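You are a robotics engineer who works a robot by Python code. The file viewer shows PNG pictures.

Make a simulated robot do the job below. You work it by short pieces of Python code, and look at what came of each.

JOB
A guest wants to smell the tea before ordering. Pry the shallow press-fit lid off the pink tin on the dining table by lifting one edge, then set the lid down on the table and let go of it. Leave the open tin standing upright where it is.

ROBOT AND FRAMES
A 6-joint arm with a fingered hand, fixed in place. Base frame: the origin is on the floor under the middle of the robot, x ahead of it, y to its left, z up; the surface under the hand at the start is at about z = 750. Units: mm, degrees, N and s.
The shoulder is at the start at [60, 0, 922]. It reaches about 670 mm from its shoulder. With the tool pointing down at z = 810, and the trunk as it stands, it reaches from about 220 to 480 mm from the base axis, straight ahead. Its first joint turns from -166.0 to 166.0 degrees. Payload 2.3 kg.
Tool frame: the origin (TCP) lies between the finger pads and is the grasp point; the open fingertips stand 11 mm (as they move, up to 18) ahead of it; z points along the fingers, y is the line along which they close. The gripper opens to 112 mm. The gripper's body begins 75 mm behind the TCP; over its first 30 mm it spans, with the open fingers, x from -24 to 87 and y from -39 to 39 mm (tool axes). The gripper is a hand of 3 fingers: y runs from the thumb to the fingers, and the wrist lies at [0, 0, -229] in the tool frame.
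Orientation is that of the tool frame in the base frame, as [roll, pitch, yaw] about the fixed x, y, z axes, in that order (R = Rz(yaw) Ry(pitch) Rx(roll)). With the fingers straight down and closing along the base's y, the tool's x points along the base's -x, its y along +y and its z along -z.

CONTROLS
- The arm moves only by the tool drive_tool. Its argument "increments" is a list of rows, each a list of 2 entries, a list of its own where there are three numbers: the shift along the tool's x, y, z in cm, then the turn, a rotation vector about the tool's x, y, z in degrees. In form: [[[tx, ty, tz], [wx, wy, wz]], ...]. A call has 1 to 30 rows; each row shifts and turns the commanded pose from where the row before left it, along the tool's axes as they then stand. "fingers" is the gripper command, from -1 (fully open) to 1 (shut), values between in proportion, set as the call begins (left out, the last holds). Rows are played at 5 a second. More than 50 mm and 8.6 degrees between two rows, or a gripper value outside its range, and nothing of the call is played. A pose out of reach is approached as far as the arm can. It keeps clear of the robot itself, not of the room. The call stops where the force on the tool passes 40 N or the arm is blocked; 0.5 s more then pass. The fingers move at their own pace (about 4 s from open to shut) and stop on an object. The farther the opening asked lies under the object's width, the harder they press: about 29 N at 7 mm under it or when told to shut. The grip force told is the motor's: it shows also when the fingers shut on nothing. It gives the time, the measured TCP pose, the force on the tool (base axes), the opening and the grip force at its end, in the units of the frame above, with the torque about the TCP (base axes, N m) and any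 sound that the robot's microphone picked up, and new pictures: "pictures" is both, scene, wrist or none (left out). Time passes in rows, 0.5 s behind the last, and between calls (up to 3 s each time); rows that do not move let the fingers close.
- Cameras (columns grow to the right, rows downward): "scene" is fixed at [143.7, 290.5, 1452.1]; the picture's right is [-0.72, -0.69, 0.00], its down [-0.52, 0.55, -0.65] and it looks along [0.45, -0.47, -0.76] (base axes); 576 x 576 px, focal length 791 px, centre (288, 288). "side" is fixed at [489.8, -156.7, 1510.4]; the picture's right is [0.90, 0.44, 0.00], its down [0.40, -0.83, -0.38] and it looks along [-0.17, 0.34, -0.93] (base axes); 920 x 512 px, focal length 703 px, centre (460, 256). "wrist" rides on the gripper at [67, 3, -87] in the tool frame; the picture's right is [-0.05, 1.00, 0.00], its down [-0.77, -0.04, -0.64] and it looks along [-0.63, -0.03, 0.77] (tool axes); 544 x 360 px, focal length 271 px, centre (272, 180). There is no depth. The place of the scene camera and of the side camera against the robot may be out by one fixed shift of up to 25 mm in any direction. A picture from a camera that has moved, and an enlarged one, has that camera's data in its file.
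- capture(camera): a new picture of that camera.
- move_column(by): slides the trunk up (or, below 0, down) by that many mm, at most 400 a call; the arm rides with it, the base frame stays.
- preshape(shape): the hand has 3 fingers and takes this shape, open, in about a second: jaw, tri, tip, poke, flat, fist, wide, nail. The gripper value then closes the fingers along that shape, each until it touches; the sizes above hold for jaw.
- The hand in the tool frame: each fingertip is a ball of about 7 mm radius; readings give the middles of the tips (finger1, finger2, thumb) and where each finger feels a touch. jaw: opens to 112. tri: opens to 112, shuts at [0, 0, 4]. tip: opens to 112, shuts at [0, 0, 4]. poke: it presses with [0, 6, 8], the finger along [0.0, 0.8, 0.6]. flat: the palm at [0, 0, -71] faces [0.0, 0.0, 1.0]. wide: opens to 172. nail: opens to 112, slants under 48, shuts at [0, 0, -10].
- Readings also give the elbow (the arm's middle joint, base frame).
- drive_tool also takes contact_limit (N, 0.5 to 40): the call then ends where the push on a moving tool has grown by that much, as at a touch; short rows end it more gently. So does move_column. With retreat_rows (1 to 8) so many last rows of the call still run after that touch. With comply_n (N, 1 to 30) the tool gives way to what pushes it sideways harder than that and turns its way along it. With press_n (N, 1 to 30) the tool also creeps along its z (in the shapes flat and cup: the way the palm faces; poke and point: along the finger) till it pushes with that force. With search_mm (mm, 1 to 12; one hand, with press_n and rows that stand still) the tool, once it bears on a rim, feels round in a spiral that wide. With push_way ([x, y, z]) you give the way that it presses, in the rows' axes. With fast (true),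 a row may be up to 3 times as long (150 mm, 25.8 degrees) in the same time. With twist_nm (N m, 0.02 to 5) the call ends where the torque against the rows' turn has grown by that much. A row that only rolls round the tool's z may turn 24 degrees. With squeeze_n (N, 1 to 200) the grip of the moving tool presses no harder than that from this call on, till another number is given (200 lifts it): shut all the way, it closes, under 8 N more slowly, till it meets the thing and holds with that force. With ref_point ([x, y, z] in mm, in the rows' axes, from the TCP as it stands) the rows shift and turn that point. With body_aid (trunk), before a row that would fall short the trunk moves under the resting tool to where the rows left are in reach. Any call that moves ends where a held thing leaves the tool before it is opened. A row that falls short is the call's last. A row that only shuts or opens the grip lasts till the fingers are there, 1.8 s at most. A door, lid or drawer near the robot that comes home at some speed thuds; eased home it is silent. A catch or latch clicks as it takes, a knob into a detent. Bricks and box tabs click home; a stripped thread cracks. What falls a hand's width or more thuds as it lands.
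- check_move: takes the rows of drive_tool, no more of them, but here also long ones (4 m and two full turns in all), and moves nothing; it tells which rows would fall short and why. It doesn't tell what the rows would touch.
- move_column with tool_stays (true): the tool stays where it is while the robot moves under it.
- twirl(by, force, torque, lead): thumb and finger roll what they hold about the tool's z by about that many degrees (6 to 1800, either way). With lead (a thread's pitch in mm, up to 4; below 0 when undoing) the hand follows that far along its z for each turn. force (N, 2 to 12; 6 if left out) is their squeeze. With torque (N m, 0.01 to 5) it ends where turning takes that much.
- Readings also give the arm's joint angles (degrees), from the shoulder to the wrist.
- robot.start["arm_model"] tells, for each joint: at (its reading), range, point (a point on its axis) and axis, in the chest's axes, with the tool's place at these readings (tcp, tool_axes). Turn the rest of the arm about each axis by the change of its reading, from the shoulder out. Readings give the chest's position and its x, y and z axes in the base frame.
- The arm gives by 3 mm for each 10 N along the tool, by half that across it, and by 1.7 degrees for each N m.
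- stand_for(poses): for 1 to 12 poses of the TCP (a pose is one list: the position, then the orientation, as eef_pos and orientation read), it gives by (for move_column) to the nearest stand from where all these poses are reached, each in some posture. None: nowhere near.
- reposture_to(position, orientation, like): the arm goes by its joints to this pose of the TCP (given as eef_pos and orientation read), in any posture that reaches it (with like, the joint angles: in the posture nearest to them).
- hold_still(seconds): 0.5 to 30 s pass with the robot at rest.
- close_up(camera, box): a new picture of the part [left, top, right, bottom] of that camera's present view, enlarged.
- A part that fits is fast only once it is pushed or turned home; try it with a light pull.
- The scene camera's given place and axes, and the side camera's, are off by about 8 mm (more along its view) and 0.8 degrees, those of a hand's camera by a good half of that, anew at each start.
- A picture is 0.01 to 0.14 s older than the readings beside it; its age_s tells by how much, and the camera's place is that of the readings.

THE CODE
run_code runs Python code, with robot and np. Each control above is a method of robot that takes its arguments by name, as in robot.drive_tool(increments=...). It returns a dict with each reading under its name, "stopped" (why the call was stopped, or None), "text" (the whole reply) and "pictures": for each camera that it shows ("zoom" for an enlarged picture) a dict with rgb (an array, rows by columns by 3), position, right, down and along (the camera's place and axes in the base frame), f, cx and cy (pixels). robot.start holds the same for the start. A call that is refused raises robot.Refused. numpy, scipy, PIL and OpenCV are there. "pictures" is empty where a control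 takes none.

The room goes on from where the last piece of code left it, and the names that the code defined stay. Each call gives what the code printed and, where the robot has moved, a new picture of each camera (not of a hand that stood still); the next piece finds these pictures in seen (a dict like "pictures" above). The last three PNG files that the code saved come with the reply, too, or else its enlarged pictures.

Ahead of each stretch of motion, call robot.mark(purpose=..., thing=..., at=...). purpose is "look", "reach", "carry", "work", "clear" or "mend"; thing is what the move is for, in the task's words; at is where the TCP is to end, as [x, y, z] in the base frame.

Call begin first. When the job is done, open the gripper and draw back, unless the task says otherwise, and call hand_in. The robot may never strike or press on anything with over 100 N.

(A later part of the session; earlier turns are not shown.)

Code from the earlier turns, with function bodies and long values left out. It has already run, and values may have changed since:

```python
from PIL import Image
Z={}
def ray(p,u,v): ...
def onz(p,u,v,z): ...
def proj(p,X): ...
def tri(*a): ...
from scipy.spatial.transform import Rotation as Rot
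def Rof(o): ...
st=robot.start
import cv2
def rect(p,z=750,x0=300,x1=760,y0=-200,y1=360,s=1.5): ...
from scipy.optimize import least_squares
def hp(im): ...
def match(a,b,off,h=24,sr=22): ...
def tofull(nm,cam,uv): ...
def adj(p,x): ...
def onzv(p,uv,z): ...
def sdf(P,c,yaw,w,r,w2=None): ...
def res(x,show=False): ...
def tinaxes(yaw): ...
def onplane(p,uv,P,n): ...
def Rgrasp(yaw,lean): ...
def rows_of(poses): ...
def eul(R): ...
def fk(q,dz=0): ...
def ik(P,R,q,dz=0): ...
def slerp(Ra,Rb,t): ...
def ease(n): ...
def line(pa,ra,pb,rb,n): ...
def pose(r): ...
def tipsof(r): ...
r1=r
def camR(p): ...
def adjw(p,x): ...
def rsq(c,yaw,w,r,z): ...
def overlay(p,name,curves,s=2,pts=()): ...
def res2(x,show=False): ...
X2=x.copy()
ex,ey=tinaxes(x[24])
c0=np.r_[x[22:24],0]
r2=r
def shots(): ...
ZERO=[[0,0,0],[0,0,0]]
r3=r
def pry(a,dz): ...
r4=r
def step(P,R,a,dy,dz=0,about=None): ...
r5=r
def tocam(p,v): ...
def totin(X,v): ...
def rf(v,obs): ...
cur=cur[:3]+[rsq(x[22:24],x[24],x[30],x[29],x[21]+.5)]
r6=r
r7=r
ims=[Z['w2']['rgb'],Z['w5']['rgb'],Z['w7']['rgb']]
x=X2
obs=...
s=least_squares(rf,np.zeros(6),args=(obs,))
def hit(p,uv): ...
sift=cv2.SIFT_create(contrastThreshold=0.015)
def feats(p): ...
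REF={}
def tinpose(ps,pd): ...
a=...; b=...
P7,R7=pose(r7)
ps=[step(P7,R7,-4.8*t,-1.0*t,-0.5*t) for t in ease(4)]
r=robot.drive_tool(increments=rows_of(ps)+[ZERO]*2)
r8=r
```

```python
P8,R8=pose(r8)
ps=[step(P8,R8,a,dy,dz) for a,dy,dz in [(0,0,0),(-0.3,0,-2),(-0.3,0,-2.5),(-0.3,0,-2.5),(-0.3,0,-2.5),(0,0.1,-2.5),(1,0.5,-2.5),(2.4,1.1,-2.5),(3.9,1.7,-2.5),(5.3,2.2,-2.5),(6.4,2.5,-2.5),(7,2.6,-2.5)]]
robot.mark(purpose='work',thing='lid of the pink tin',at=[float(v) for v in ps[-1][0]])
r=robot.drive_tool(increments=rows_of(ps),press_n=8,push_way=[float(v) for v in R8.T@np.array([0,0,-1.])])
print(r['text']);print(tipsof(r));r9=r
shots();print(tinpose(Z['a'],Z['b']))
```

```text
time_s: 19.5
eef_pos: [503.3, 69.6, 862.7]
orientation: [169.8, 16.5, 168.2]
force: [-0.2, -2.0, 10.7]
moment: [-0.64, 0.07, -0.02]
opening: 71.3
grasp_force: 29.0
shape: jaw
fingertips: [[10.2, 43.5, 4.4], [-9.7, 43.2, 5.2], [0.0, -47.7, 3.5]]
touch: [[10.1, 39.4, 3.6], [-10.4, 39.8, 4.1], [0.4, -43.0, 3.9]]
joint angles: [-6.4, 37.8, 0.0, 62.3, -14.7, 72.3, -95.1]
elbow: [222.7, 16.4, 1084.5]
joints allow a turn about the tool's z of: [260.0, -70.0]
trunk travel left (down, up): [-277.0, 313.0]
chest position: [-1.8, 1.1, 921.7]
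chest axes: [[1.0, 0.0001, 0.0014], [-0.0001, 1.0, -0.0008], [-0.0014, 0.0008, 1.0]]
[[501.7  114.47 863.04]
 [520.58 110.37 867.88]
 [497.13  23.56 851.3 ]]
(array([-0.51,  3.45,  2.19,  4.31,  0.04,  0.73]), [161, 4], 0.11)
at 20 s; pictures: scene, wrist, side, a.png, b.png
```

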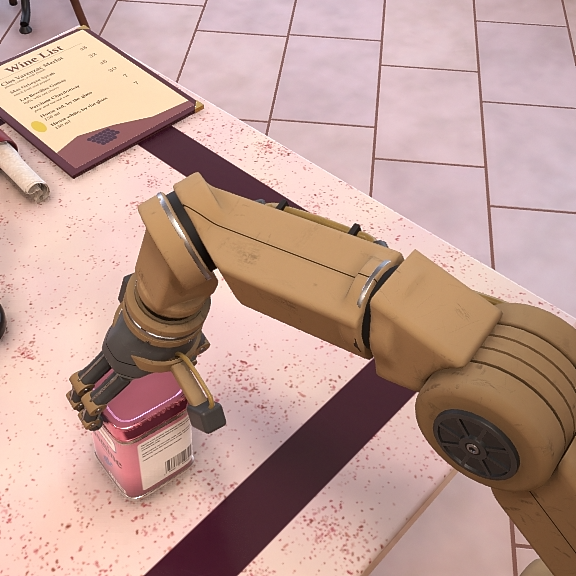

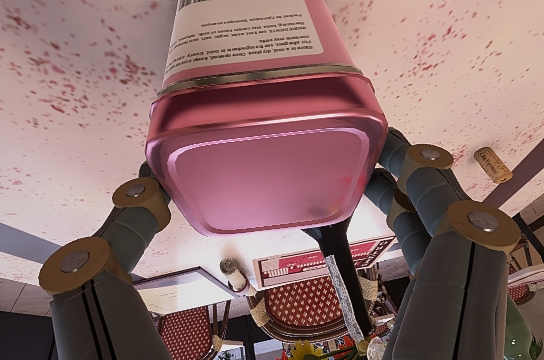

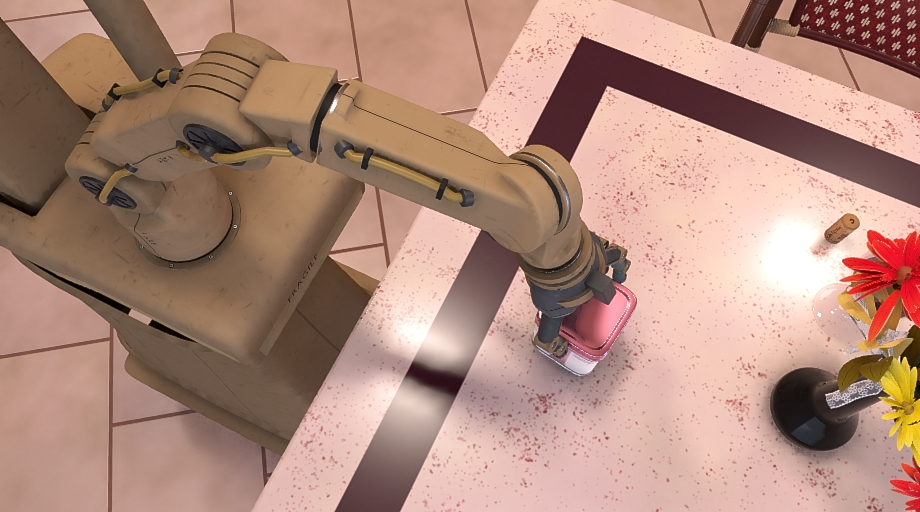

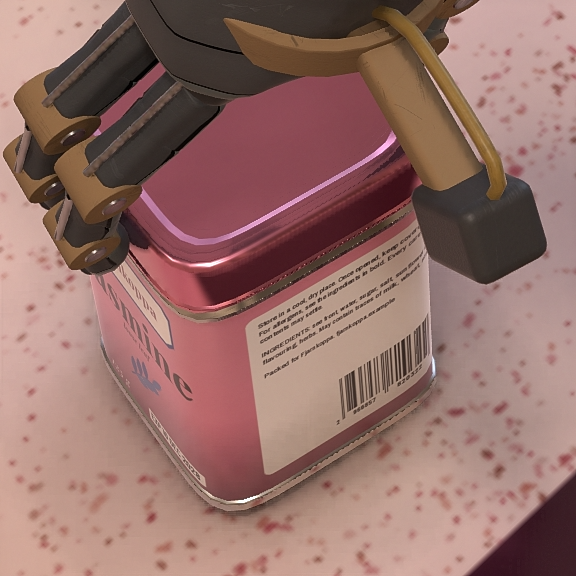

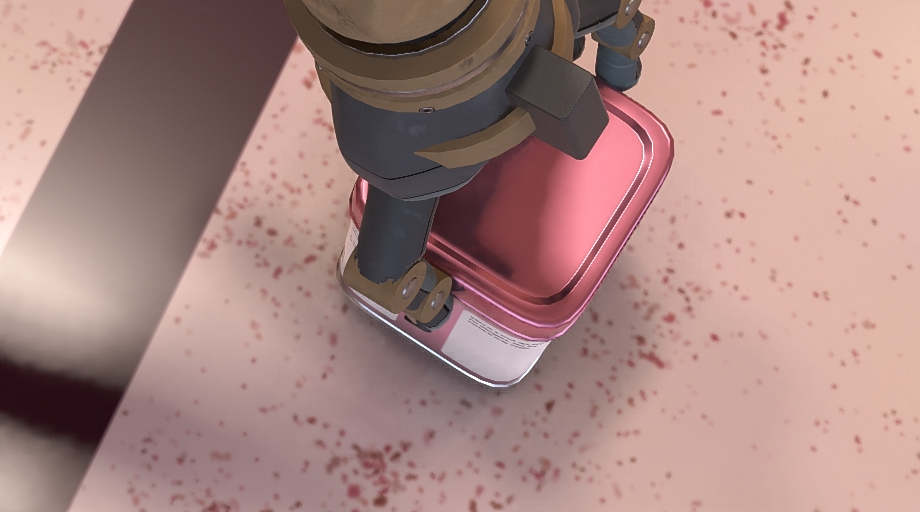

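```python
r=robot.hold_still(seconds=1.0);print(r['text']);r9b=r
shots();print(tinpose(Z['a'],Z['b']))
```

```text
time_s: 20.5
eef_pos: [503.3, 69.5, 862.7]
orientation: [169.8, 16.5, 168.2]
force: [-0.2, -2.7, 9.7]
mean force: [-0.18, -2.53, 10.32]
moment: [-0.65, 0.13, 0.0]
opening: 71.3
grasp_force: 28.7
shape: jaw
fingertips: [[10.2, 43.5, 4.4], [-9.7, 43.2, 5.2], [0.0, -47.7, 3.5]]
touch: [[9.9, 38.7, 4.5], [-10.0, 39.9, 4.2], [0.4, -43.2, 3.9]]
joint angles: [-6.4, 37.7, 0.0, 62.4, -14.6, 72.2, -95.1]
elbow: [222.7, 16.4, 1084.5]
trunk travel left (down, up): [-277.0, 313.0]
chest position: [-1.7, 1.2, 921.7]
chest axes: [[1.0, 0.0, 0.0014], [0.0, 1.0, -0.0008], [-0.0014, 0.0008, 1.0]]
(array([-0.57,  3.08,  2.3 ,  4.5 ,  0.01,  0.73]), [161, 5], 0.09)
at 21 s; pictures: scene, wrist, side, a.png, b.png
```

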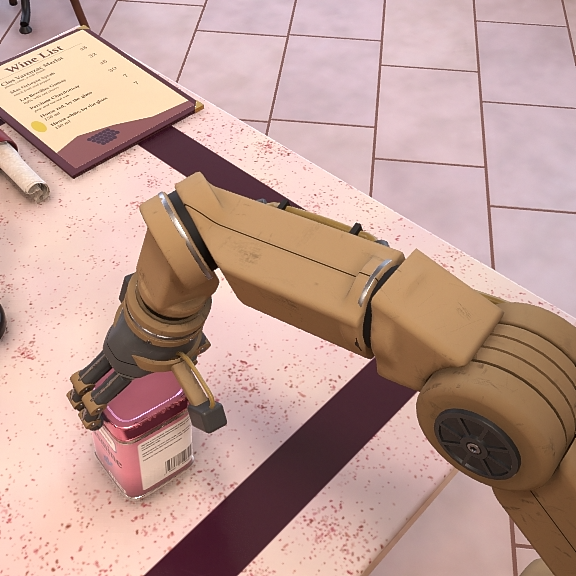

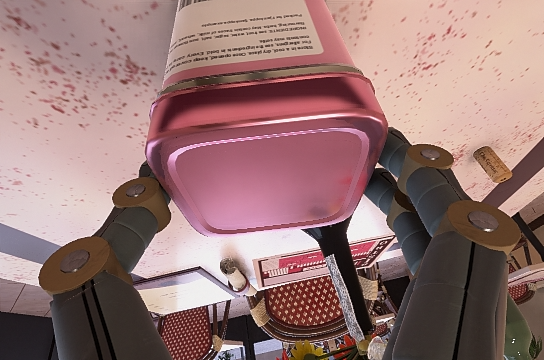

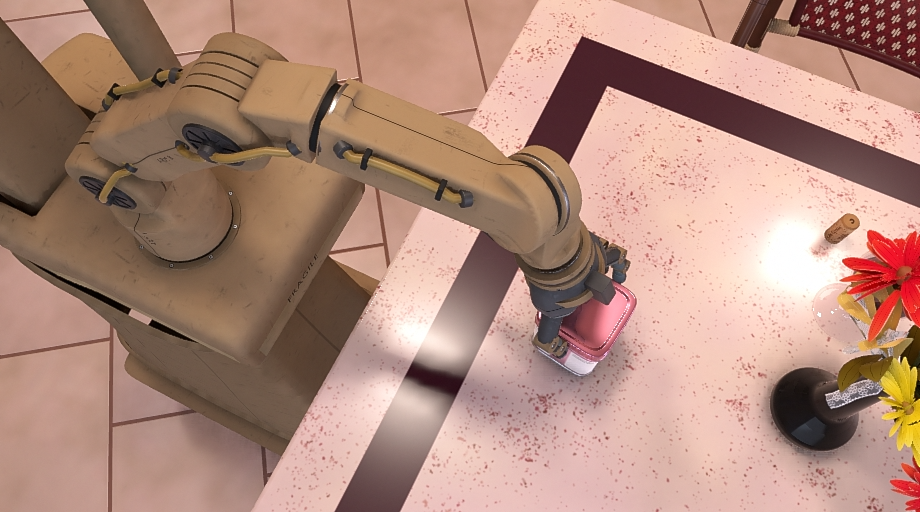

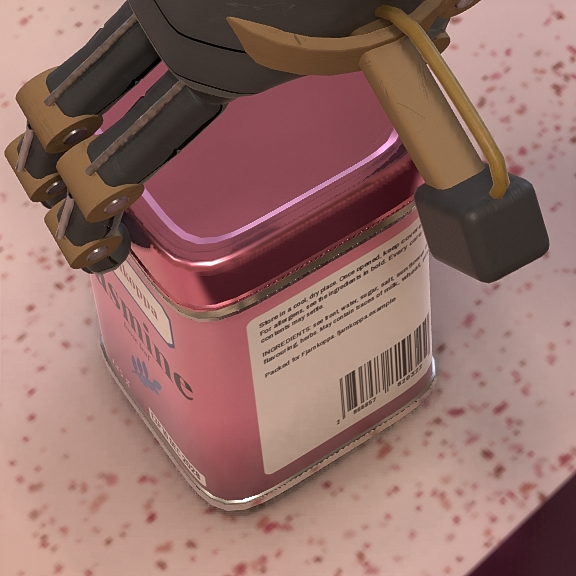

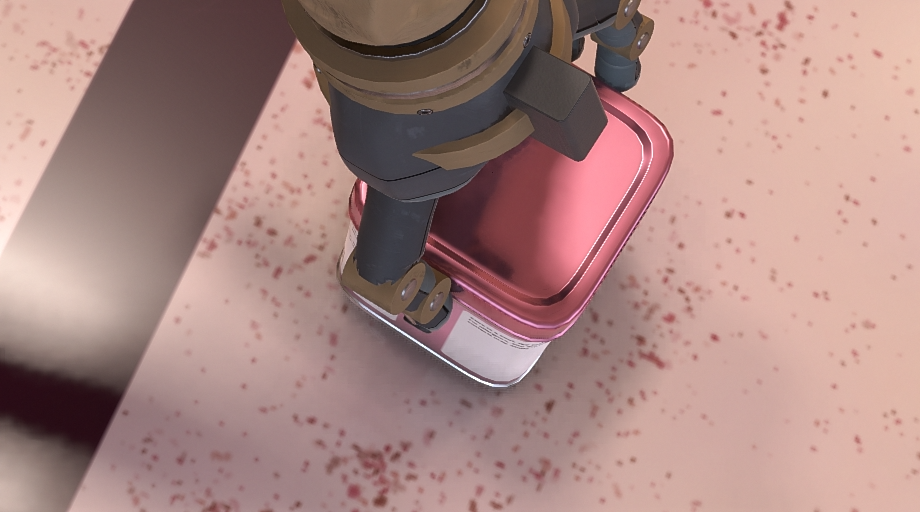

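```python
P9,R9=pose(r9b)
ps=[step(P9,R9,a,dy,dz) for a,dy,dz in [(0,0,0),(-0.8,0,1.5),(-2,-0.3,3.3),(-3.2,-1,4.6),(-4.6,-2,4.6),(-5.8,-2.8,4.0),(-6.5,-3.2,3),(-6.7,-3.3,2),(-6.7,-3.3,1.5)]]
robot.mark(purpose='mend',thing='pink tin',at=[float(v) for v in ps[-1][0]])
r=robot.drive_tool(increments=rows_of(ps))
print(r['text']);print(tipsof(r));r10=r
shots();v10=tinpose(Z['a'],Z['b']);print(v10)
# half widths from silhouettes in the earlier wrist picture
p=adjw(Z['w2'],X2[12:18])
def halfw(uv,z0,z1):
    o,d=ray(p,*(np.array(uv)/2));X=o+np.outer(np.arange(40,250,.1),d);X=X[(X[:,2]>z0)&(X[:,2]<z1)]
    return 37.4+sdf(X,X2[22:24],X2[24],37.4,13.9).min()
print('body',halfw((190,80),780,846),halfw((835,60),780,846),'rim',halfw((127,190),848,851),halfw((896,165),848,851),'skirt',halfw((118,230),850,866),halfw((910,215),850,866))
```

```text
time_s: 22.3
eef_pos: [505.7, 68.4, 861.5]
orientation: [175.0, 16.2, 169.5]
force: [0.9, 1.1, 1.7]
moment: [0.04, 0.02, -0.02]
opening: 70.5
grasp_force: 29.1
shape: jaw
fingertips: [[9.9, 43.9, 4.1], [-9.5, 44.6, 4.3], [-0.7, -44.4, 2.4]]
touch: [[10.0, 39.8, 4.1], [-10.0, 39.9, 3.3], [0.2, -41.0, 4.5]]
joint angles: [-8.8, 39.9, 0.0, 58.0, -22.1, 76.8, -93.0]
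elbow: [228.2, 25.4, 1077.3]
joints allow a turn about the tool's z of: [260.0, -80.0]
trunk travel left (down, up): [-277.0, 313.0]
chest position: [-1.3, -0.0, 921.7]
chest axes: [[1.0, 0.0, 0.0002], [0.0, 1.0, -0.0015], [-0.0002, 0.0015, 1.0]]
[[504.46 113.47 858.49]
 [522.94 110.77 863.77]
 [500.06  24.67 855.68]]
(array([ 0.23,  3.66,  0.74,  1.2 , -0.28,  0.8 ]), [172, 7], 0.07)
body 35.62732848829573 36.49070764919994 rim 37.99257692634325 38.6565378813624 skirt 37.525632646661144 38.22219574034075
at 22 s; pictures: scene, wrist, side, a.png, b.png
```

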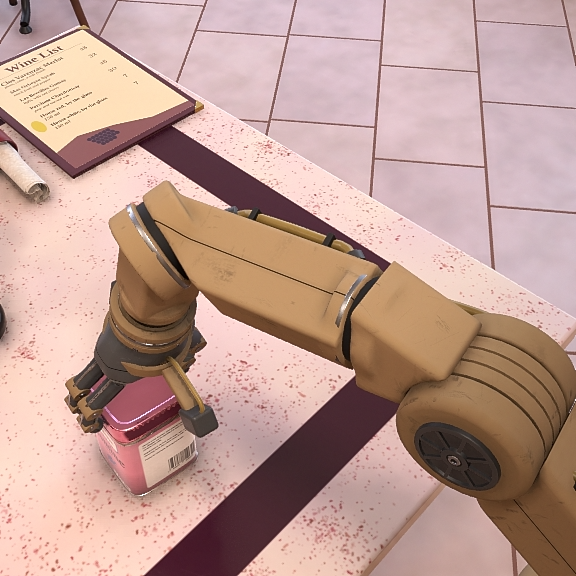

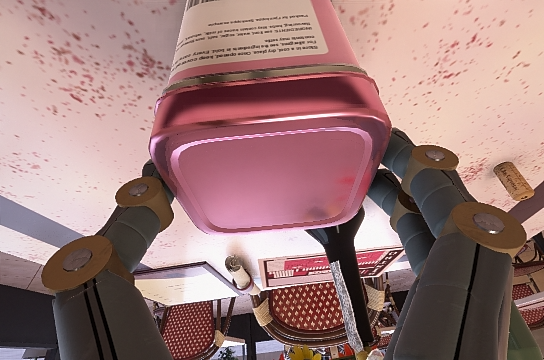

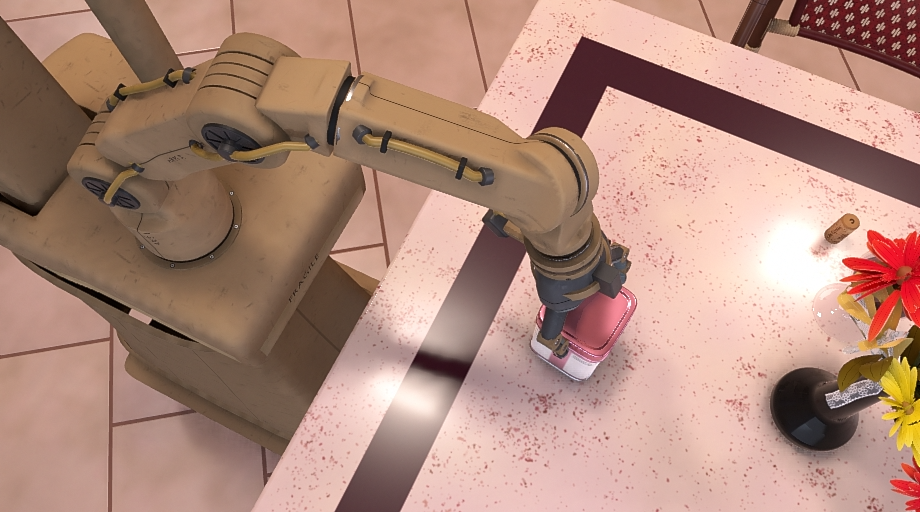

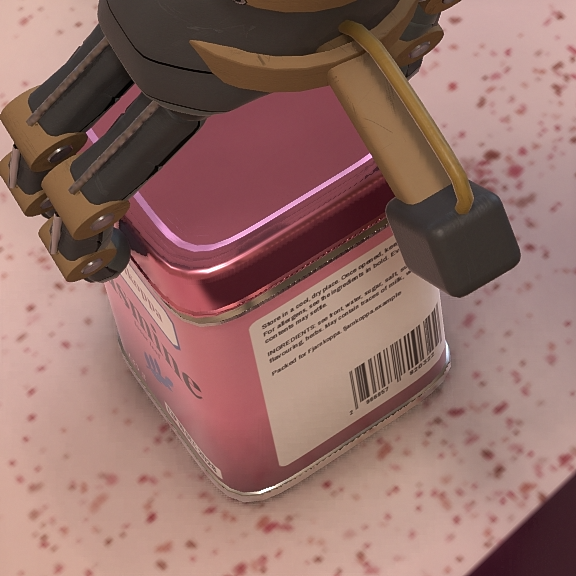

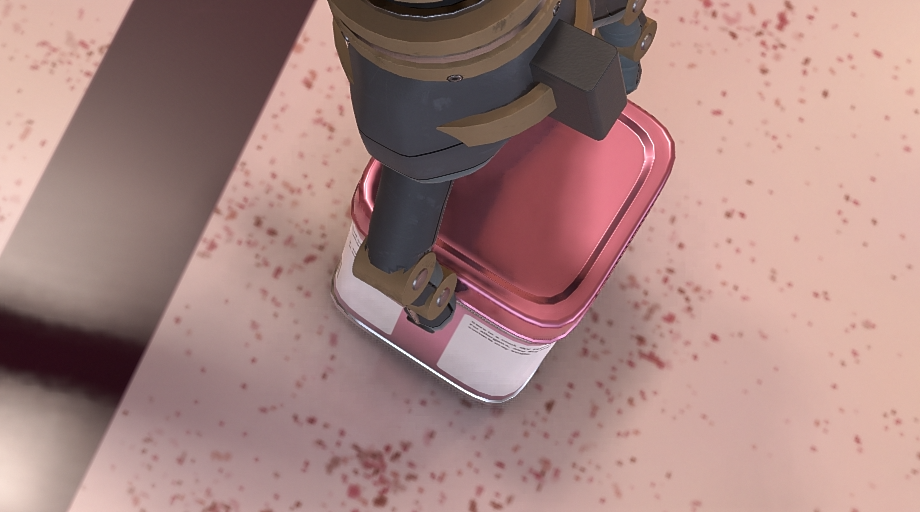

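```python
yaw1=X2[24]+0.8;ex1,ey1=tinaxes(yaw1)
c1=c0+ex*0.7+ey*5.9
def gpose(lean,roll,z,c=None,dx=0,dy=0):
    R=Rot.from_rotvec(ex1*roll,degrees=True).as_matrix()@Rgrasp(yaw1,lean)
    return (c1 if c is None else c)+ex1*dx+ey1*dy+[0,0,z]-R[:,2]*4,R
PT,RT=gpose(26,-8,848.8,dy=-0.3)
print([PT+RT@np.array(t) for t in ([10,44,4],[-10,44,4],[0,-45,3])])
P10,R10=pose(r10)
P10=(P10+np.array(r10['chest axes']).T@(fk(np.array(r10['joint angles']))[0]-np.array(st['chest position']))+r10['chest position']+[0,1.3,0])/2
rows=[ZERO]+rows_of(line(P10,R10,PT,RT,7))
print(robot.check_move(increments=rows)['text'])
robot.mark(purpose='reach',thing='edge of the lid of the pink tin',at=[float(v) for v in PT])
r=robot.drive_tool(increments=rows,fingers=-0.52)
print(r['text']);print(PT,eul(RT));print(tipsof(r));r11=r
shots();v11=tinpose(Z['a'],Z['b']);print(v11)
Z['w11']=robot.close_up(camera='wrist',box=[110,60,450,290])['pictures']['zoom']
overlay(tocam(adjw(Z['w11'],X2[12:18]),v11[0]),'w.png',cur[:3],2,totin(tipsof(r),v11[0]))
```

```text
[array([502.57, 114.85, 838.34]), array([520.53, 113.45, 847.02]), array([498.35,  27.13, 855.95])]
every row is in reach
fingertips at the last pose, as now bent (base frame): [[503.0, 115.0, 835.0], [521.0, 115.0, 844.0], [498.0, 28.0, 853.0]]
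time_s: 25.7
eef_pos: [503.2, 73.1, 849.4]
orientation: [-171.1, 25.6, 175.8]
force: [0.5, 0.1, -0.1]
moment: [-0.02, 0.03, 0.01]
opening: 85.6
grasp_force: 0.1
shape: jaw
fingertips: [[10.4, 49.3, 3.5], [-10.5, 49.6, 4.2], [-0.1, -51.1, 3.0]]
joint angles: [-17.9, 35.3, 0.0, 73.0, -39.0, 62.2, -72.0]
elbow: [209.3, 50.4, 1095.6]
joints allow a turn about the tool's z of: [240.0, -100.0]
trunk travel left (down, up): [-277.0, 313.0]
chest position: [-1.3, -0.0, 921.6]
chest axes: [[1.0, 0.0, 0.0002], [0.0, 1.0, -0.0015], [-0.0002, 0.0015, 1.0]]
[503.57  71.79 852.36] [-171.11285274787085, 25.72835405581956, 175.54581675368073]
[[502.15 121.47 834.91]
 [521.28 120.26 843.27]
 [497.43  22.44 853.9 ]]
(array([ 0.53,  5.28, -0.02,  0.01, -0.  ,  0.96]), [120, 9], 0.06)
at 26 s; pictures: scene, wrist, side, a.png, b.png, w.png
```

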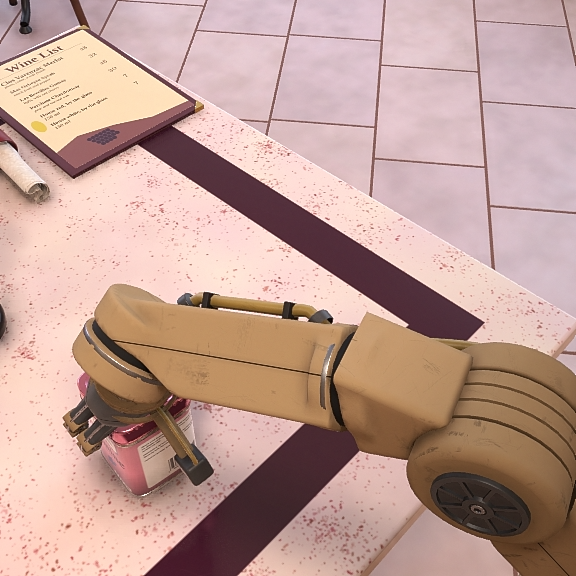

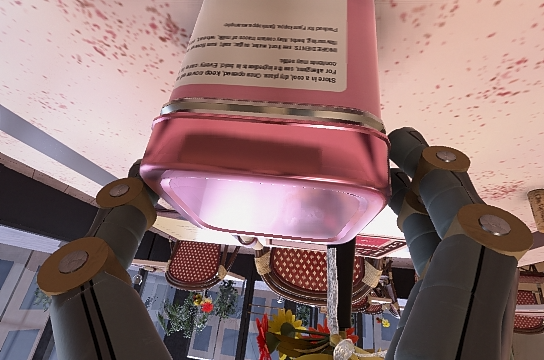

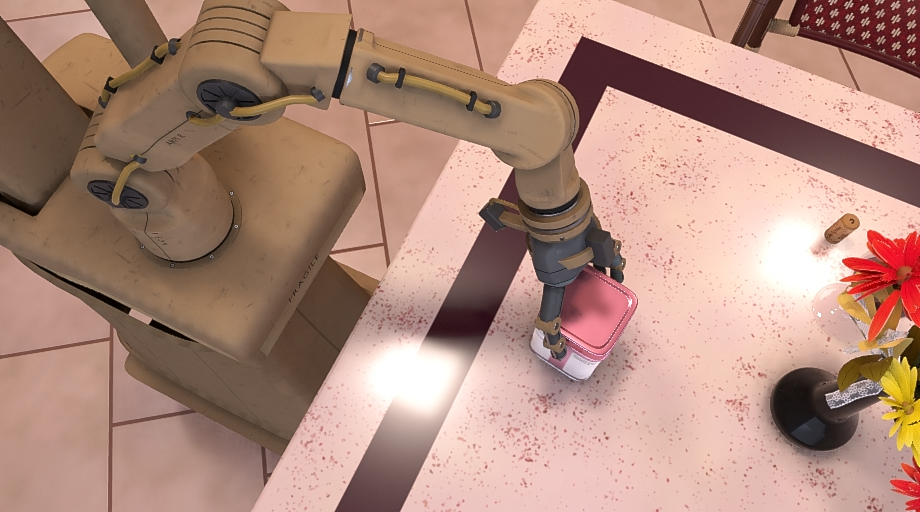

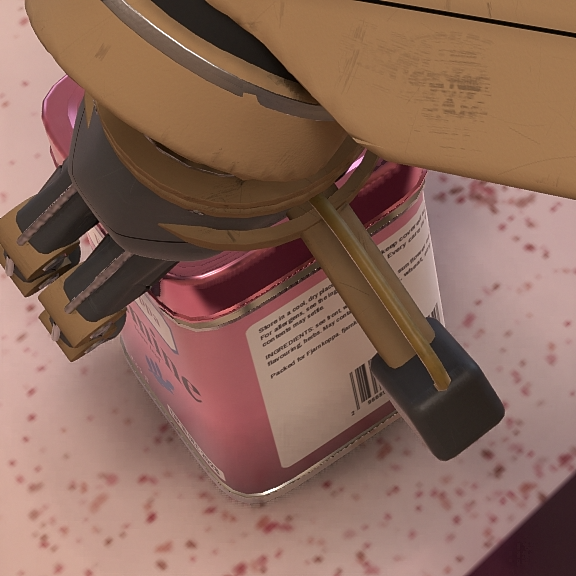

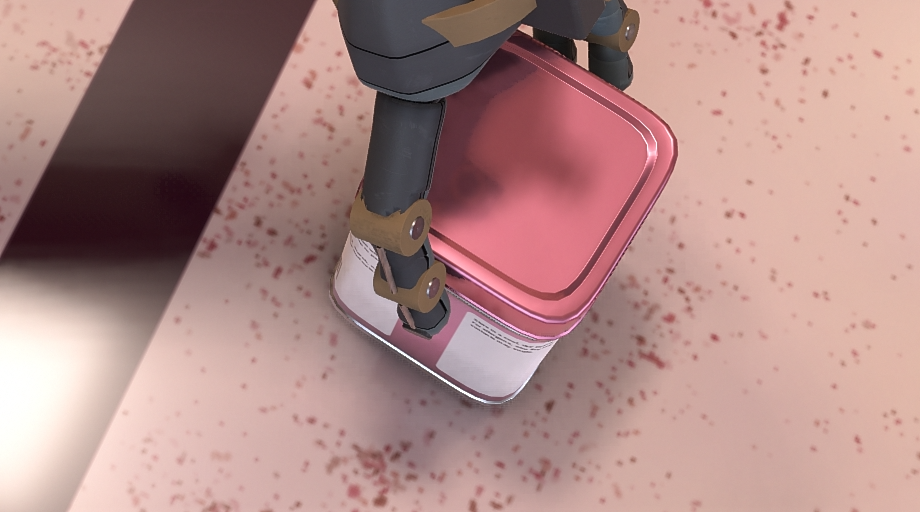

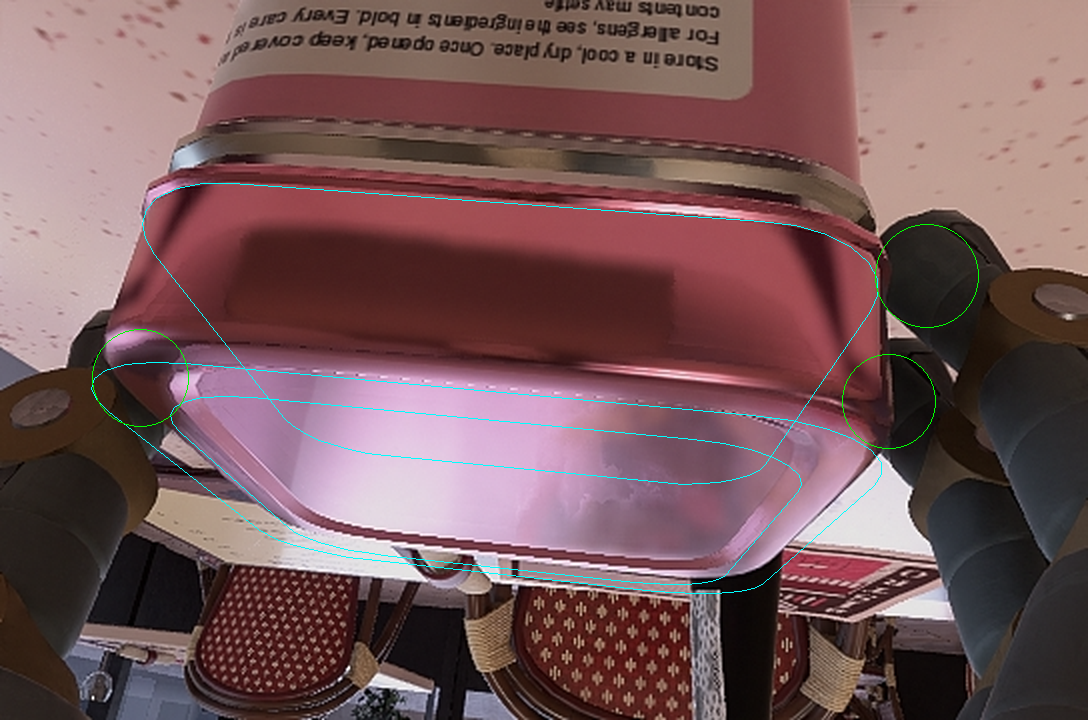

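```python
def fkpos(r): return np.array(r['chest axes']).T@(fk(np.array(r['joint angles']))[0]-np.array(st['chest position']))+r['chest position']
for q in (r1,r2,r3,r4,r5,r6,r7,r8,r9,r10,r11): print(np.array(q['eef_pos'])-fkpos(q))
def wristpose(pz,v):
    # shift of the hand (base axes) and turn that bring the label's features into line
    Xs,d0,_=REF['sc'];k,d=feats(pz);p=tocam(adjw(pz,X2[12:18]),v)
    return p
pz=tocam(adjw(Z['w11'],X2[12:18]),v11[0])
ob=[(pz,'ring',np.array([(450,380),(650,397),(250,365),(420,543),(600,561),(715,563),(790,470),(200,440)])/2),(pz,'top',np.array([(420,548),(600,567),(735,577),(790,545),(860,475),(190,447),(260,510)])/2)]
def f3(t): return rf(np.r_[t,0,0,0],ob)
s=least_squares(f3,np.zeros(3));print('lid offset',s.x,s.fun)
Z['t']=robot.close_up(camera='wrist',box=[350,105,470,185])['pictures']['zoom']
p=adjw(Z['t'],X2[12:18]);P,R=pose(r11)
cs=[]
for t in ([10,50,4],[-10,50,4]):
    t=P+R@np.array(t);w=t-p['position'];w/=np.linalg.norm(w);a=np.cross(w,[0,0,1]);a/=np.linalg.norm(a);b=np.cross(w,a)
    cs.append(np.array([t+7.1*(a*np.cos(q)+b*np.sin(q)) for q in np.linspace(0,6.283,40)]))
overlay(p,'t.png',cs,2)
Z['u']=robot.close_up(camera='side',box=[520,255,660,375])['pictures']['zoom']
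overlay(adj(Z['u'],X2[6:12]),'u.png',[],2,[P+R@np.array(t) for t in ([10,50,4],[-10,50,4],[0,-51,3])])
```

```text
[-0.7   1.56 -1.01]
[-0.3   1.75  0.78]
[-0.14  0.56 -0.21]
[ 0.04  1.44 -1.17]
[-0.53  0.95 -0.01]
[-0.2   1.45  0.56]
[-0.44  1.64  1.19]
[-0.89  2.61 -0.38]
[-0.38  0.93  1.75]
[1.38 2.59 1.74]
[0.4  3.92 0.35]
lid offset [-2.96  0.07 -2.08] [ 0.28  0.48 -0.37  0.94  0.06 -0.01 -0.93  1.87 -0.51 -0.78  1.01  0.09
 -0.18 -1.33 -0.81]
at 26 s; pictures: t.png, u.png
```

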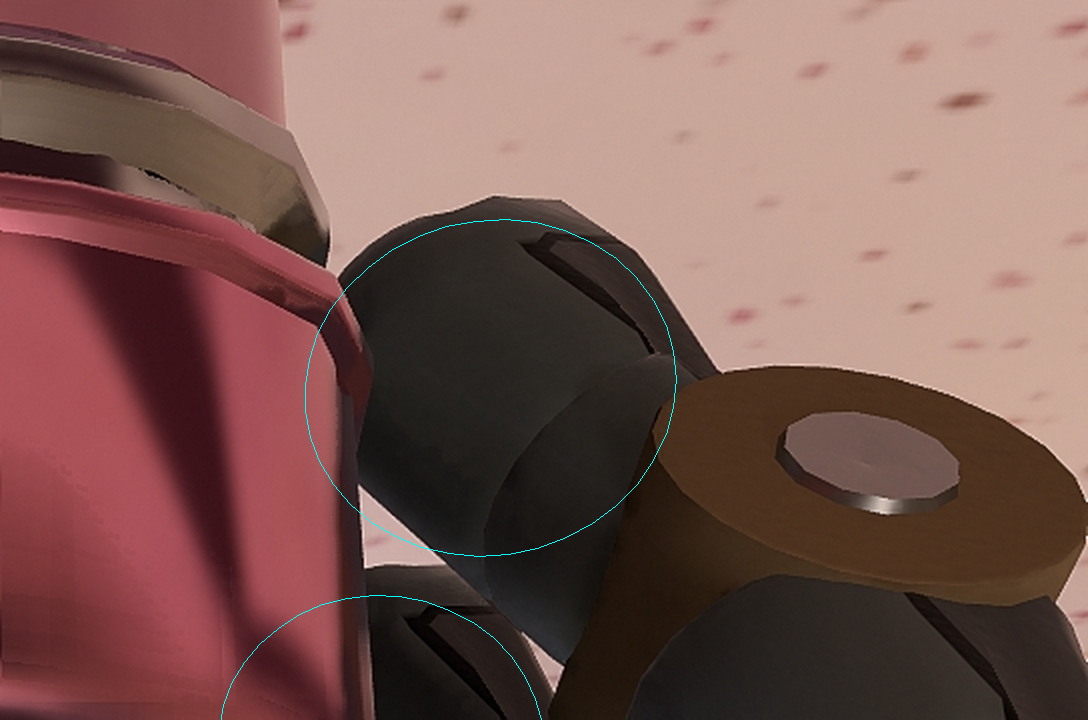

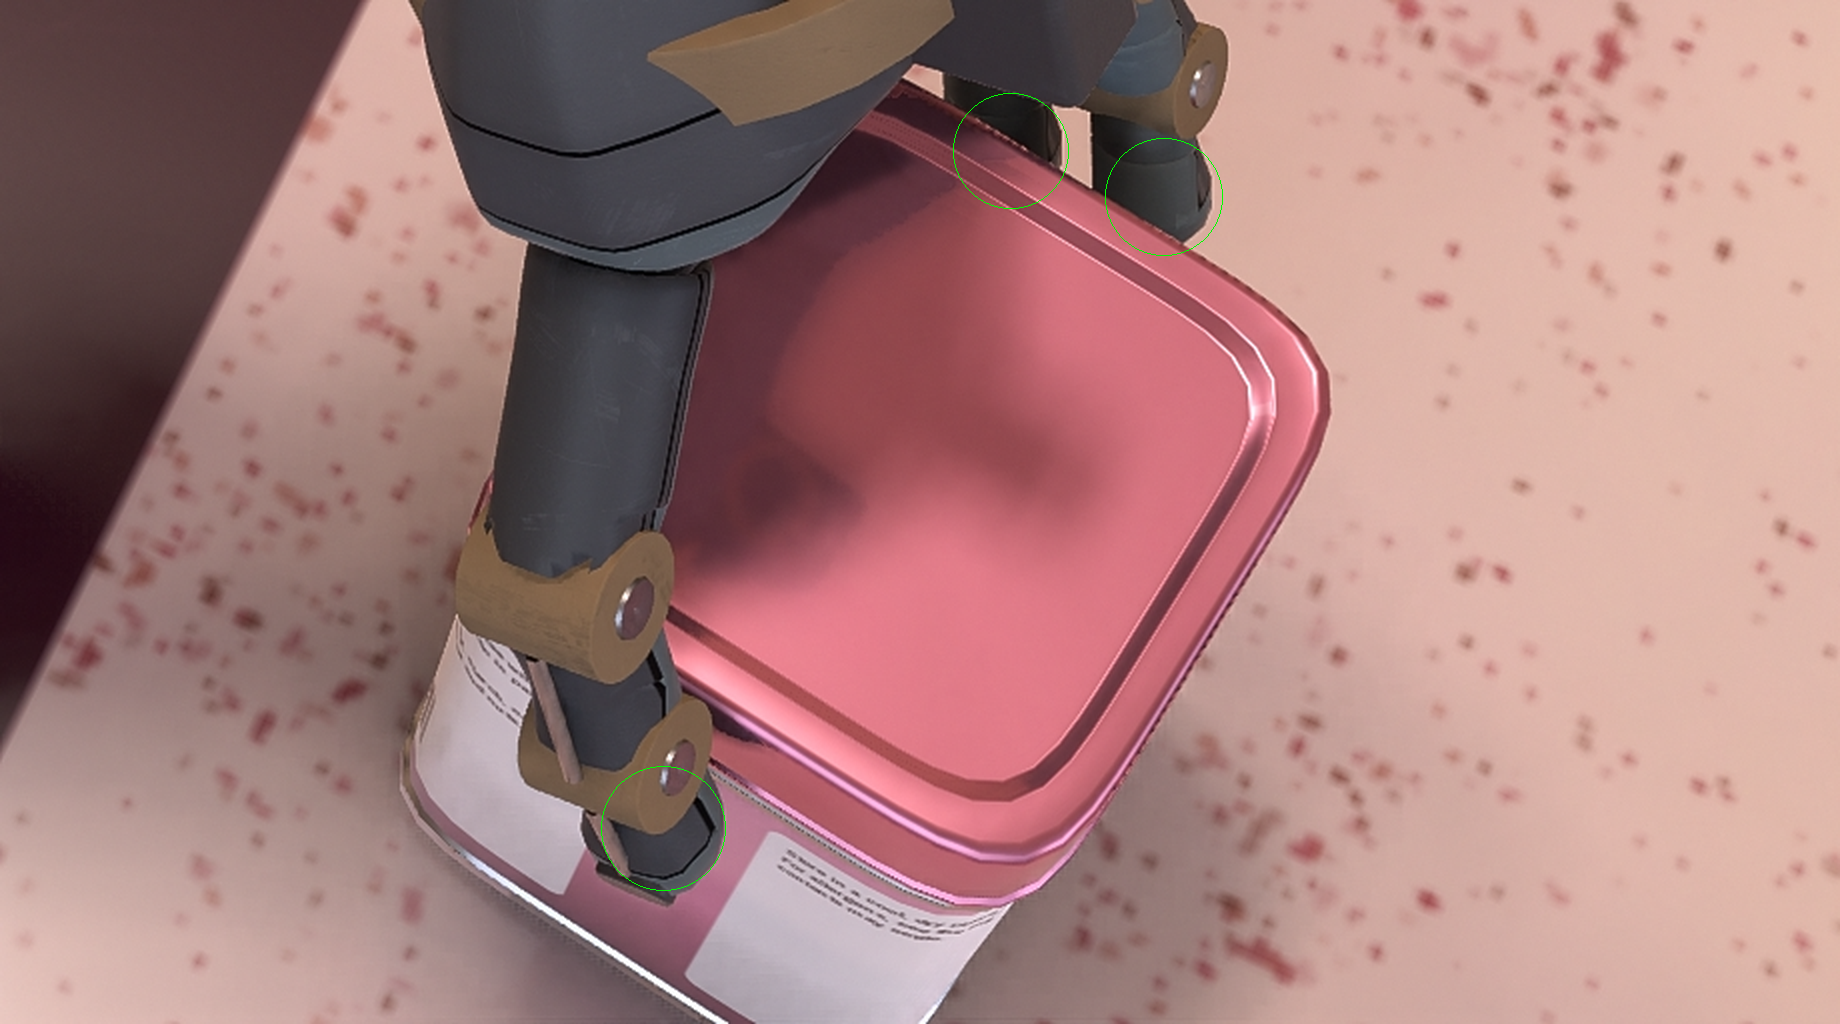

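```python
P,R=pose(r11)
rows=rows_of([(P,R),(P-ey1*1.3+[0,0,0.3],R)])+[ZERO]*4
r=robot.drive_tool(increments=rows,fingers=1-2*63/112)
print(r['text']);print(tipsof(r));r12=r
shots();v12=tinpose(Z['a'],Z['b']);print(v12)
def wz(box=[110,50,450,275]):
    Z['w']=robot.close_up(camera='wrist',box=box)['pictures']['zoom'];Image.fromarray(Z['w']['rgb']).resize((1088,720),Image.LANCZOS).save('w.png')
wz()
```

```text
time_s: 27.0
eef_pos: [502.9, 70.7, 850.1]
orientation: [-171.2, 25.4, 175.6]
force: [-0.2, -1.5, -0.3]
mean force: [-0.23, -0.24, 0.35]
moment: [0.02, 0.1, 0.0]
opening: 70.1
grasp_force: 28.7
shape: jaw
fingertips: [[9.8, 42.8, 4.2], [-10.0, 43.1, 3.8], [-0.2, -45.0, 3.2]]
touch: [[10.5, 38.8, 4.3], [-10.5, 41.0, 0.6], [0.1, -41.5, -4.6]]
joint angles: [-17.8, 35.3, 0.0, 73.2, -38.8, 62.0, -72.1]
elbow: [209.3, 50.4, 1095.6]
joints allow a turn about the tool's z of: [240.0, -100.0]
trunk travel left (down, up): [-277.0, 313.0]
chest position: [-1.3, -0.2, 921.6]
chest axes: [[1.0, 0.0, 0.0002], [0.0, 1.0, -0.0013], [-0.0002, 0.0013, 1.0]]
[[501.84 112.56 836.23]
 [519.56 111.55 845.04]
 [498.04  25.98 853.55]]
(array([ 0.43,  6.4 ,  0.14, -0.19, -0.02,  0.73]), [121, 5], 0.06)
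at 27 s; pictures: scene, wrist, side, a.png, b.png, w.png
```

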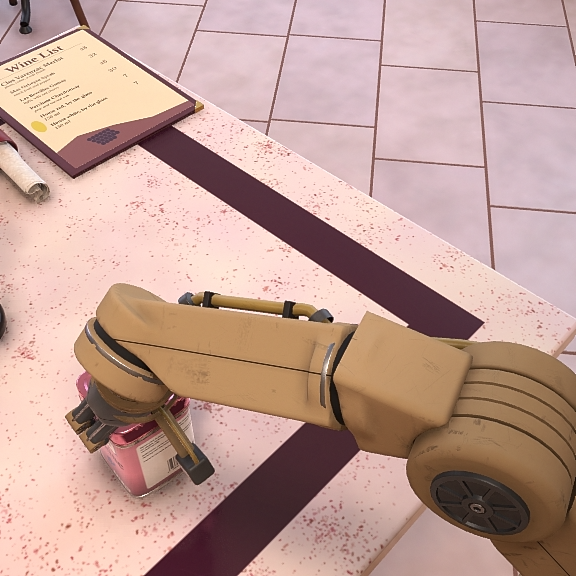

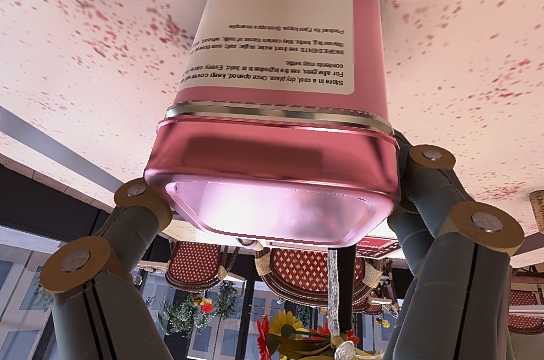

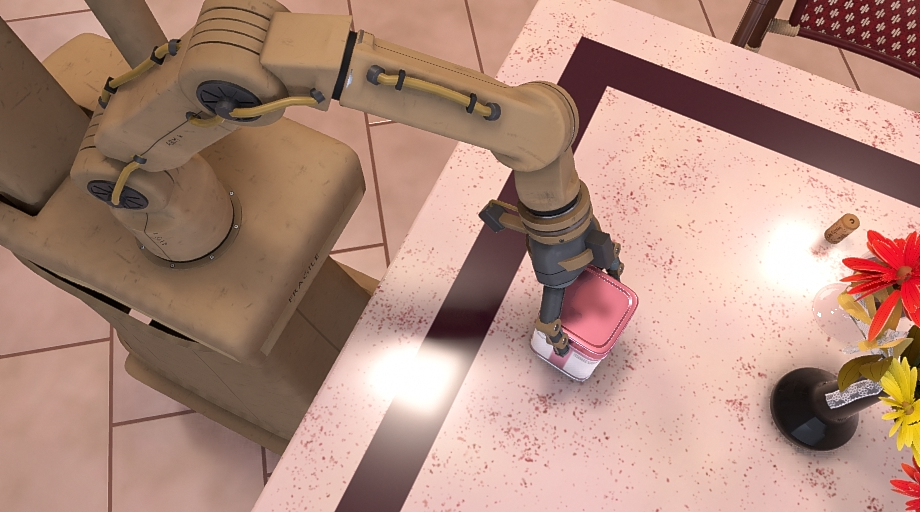

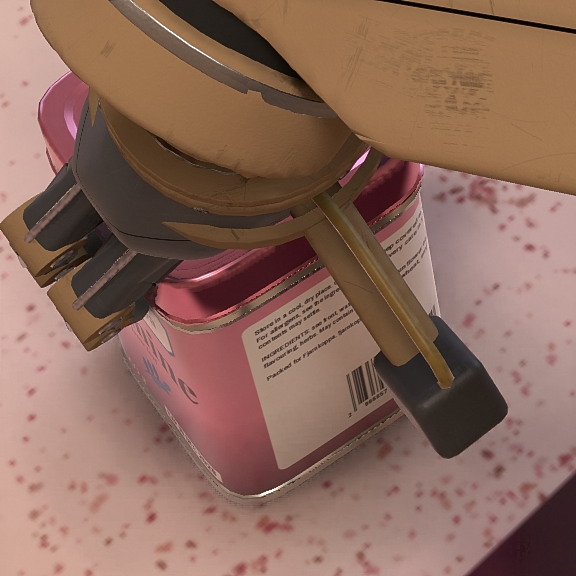

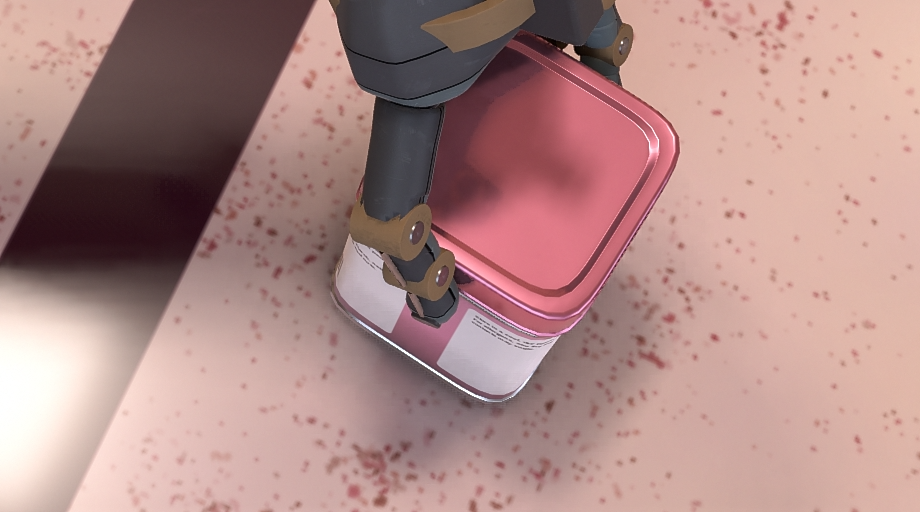

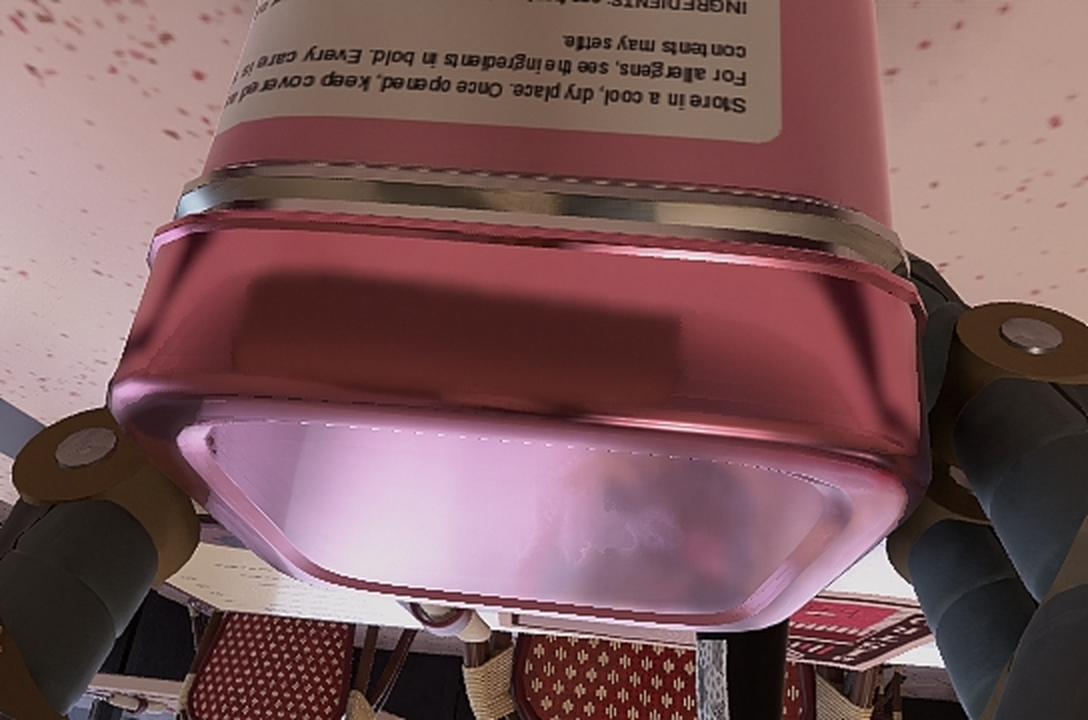

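```python
def tw(P,R,pitch,roll,dx=0,dy=0,dz=0):
    Q=Rot.from_rotvec(-ey1*pitch+ex1*roll,degrees=True).as_matrix();o=P+R[:,2]*2
    return o+Q@(P-o)+ex1*dx+ey1*dy+[0,0,dz],Q@R
P,R=pose(r12)
ps=[tw(P,R,*q) for q in [(0,0,0,0,0),(0,0,0,0,-0.7),(0,0,0,0,-1),(0.3,0,0,0,-1),(1.2,0.2,0.2,0,-1),(2.5,0.5,0.4,0.1,-1),(4,0.8,0.6,0.2,-1),(5.5,1.1,0.8,0.3,-1),(6.6,1.4,1,0.4,-1),(7,1.5,1,0.5,-1)]]
robot.mark(purpose='work',thing='edge of the lid of the pink tin',at=[float(v) for v in ps[-1][0]])
r=robot.drive_tool(increments=rows_of(ps),press_n=7,push_way=[float(v) for v in R.T@np.array([0,0,-1.])])
print(r['text']);print(tipsof(r));r13=r
shots();v13=tinpose(Z['a'],Z['b']);print(v13);wz()
```

```text
time_s: 29.1
eef_pos: [502.4, 70.8, 849.6]
orientation: [-171.5, 32.2, 175.6]
force: [-1.3, -0.4, 6.2]
moment: [-0.23, 0.35, 0.02]
opening: 69.7
grasp_force: 28.4
shape: jaw
fingertips: [[9.8, 42.8, 4.2], [-10.0, 43.1, 3.8], [-0.2, -45.0, 3.2]]
touch: [[9.6, 38.6, 4.4], [-9.6, 40.6, 0.2], [0.4, -41.5, -3.7]]
joint angles: [-19.0, 30.4, 0.0, 85.2, -43.6, 48.7, -57.8]
elbow: [191.9, 46.4, 1103.6]
joints allow a turn about the tool's z of: [220.0, -110.0]
trunk travel left (down, up): [-277.0, 313.0]
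chest position: [-0.3, 1.2, 921.7]
chest axes: [[1.0, 0.0, 0.001], [0.0, 1.0, -0.0013], [-0.001, 0.0013, 1.0]]
[[502.9  112.59 835.51]
 [519.45 111.68 846.36]
 [497.27  26.08 852.66]]
(array([-0.69,  6.47,  0.3 ,  0.11, -0.53, -0.58]), [118, 8], 0.08)
at 29 s; pictures: scene, wrist, side, a.png, b.png, w.png
```

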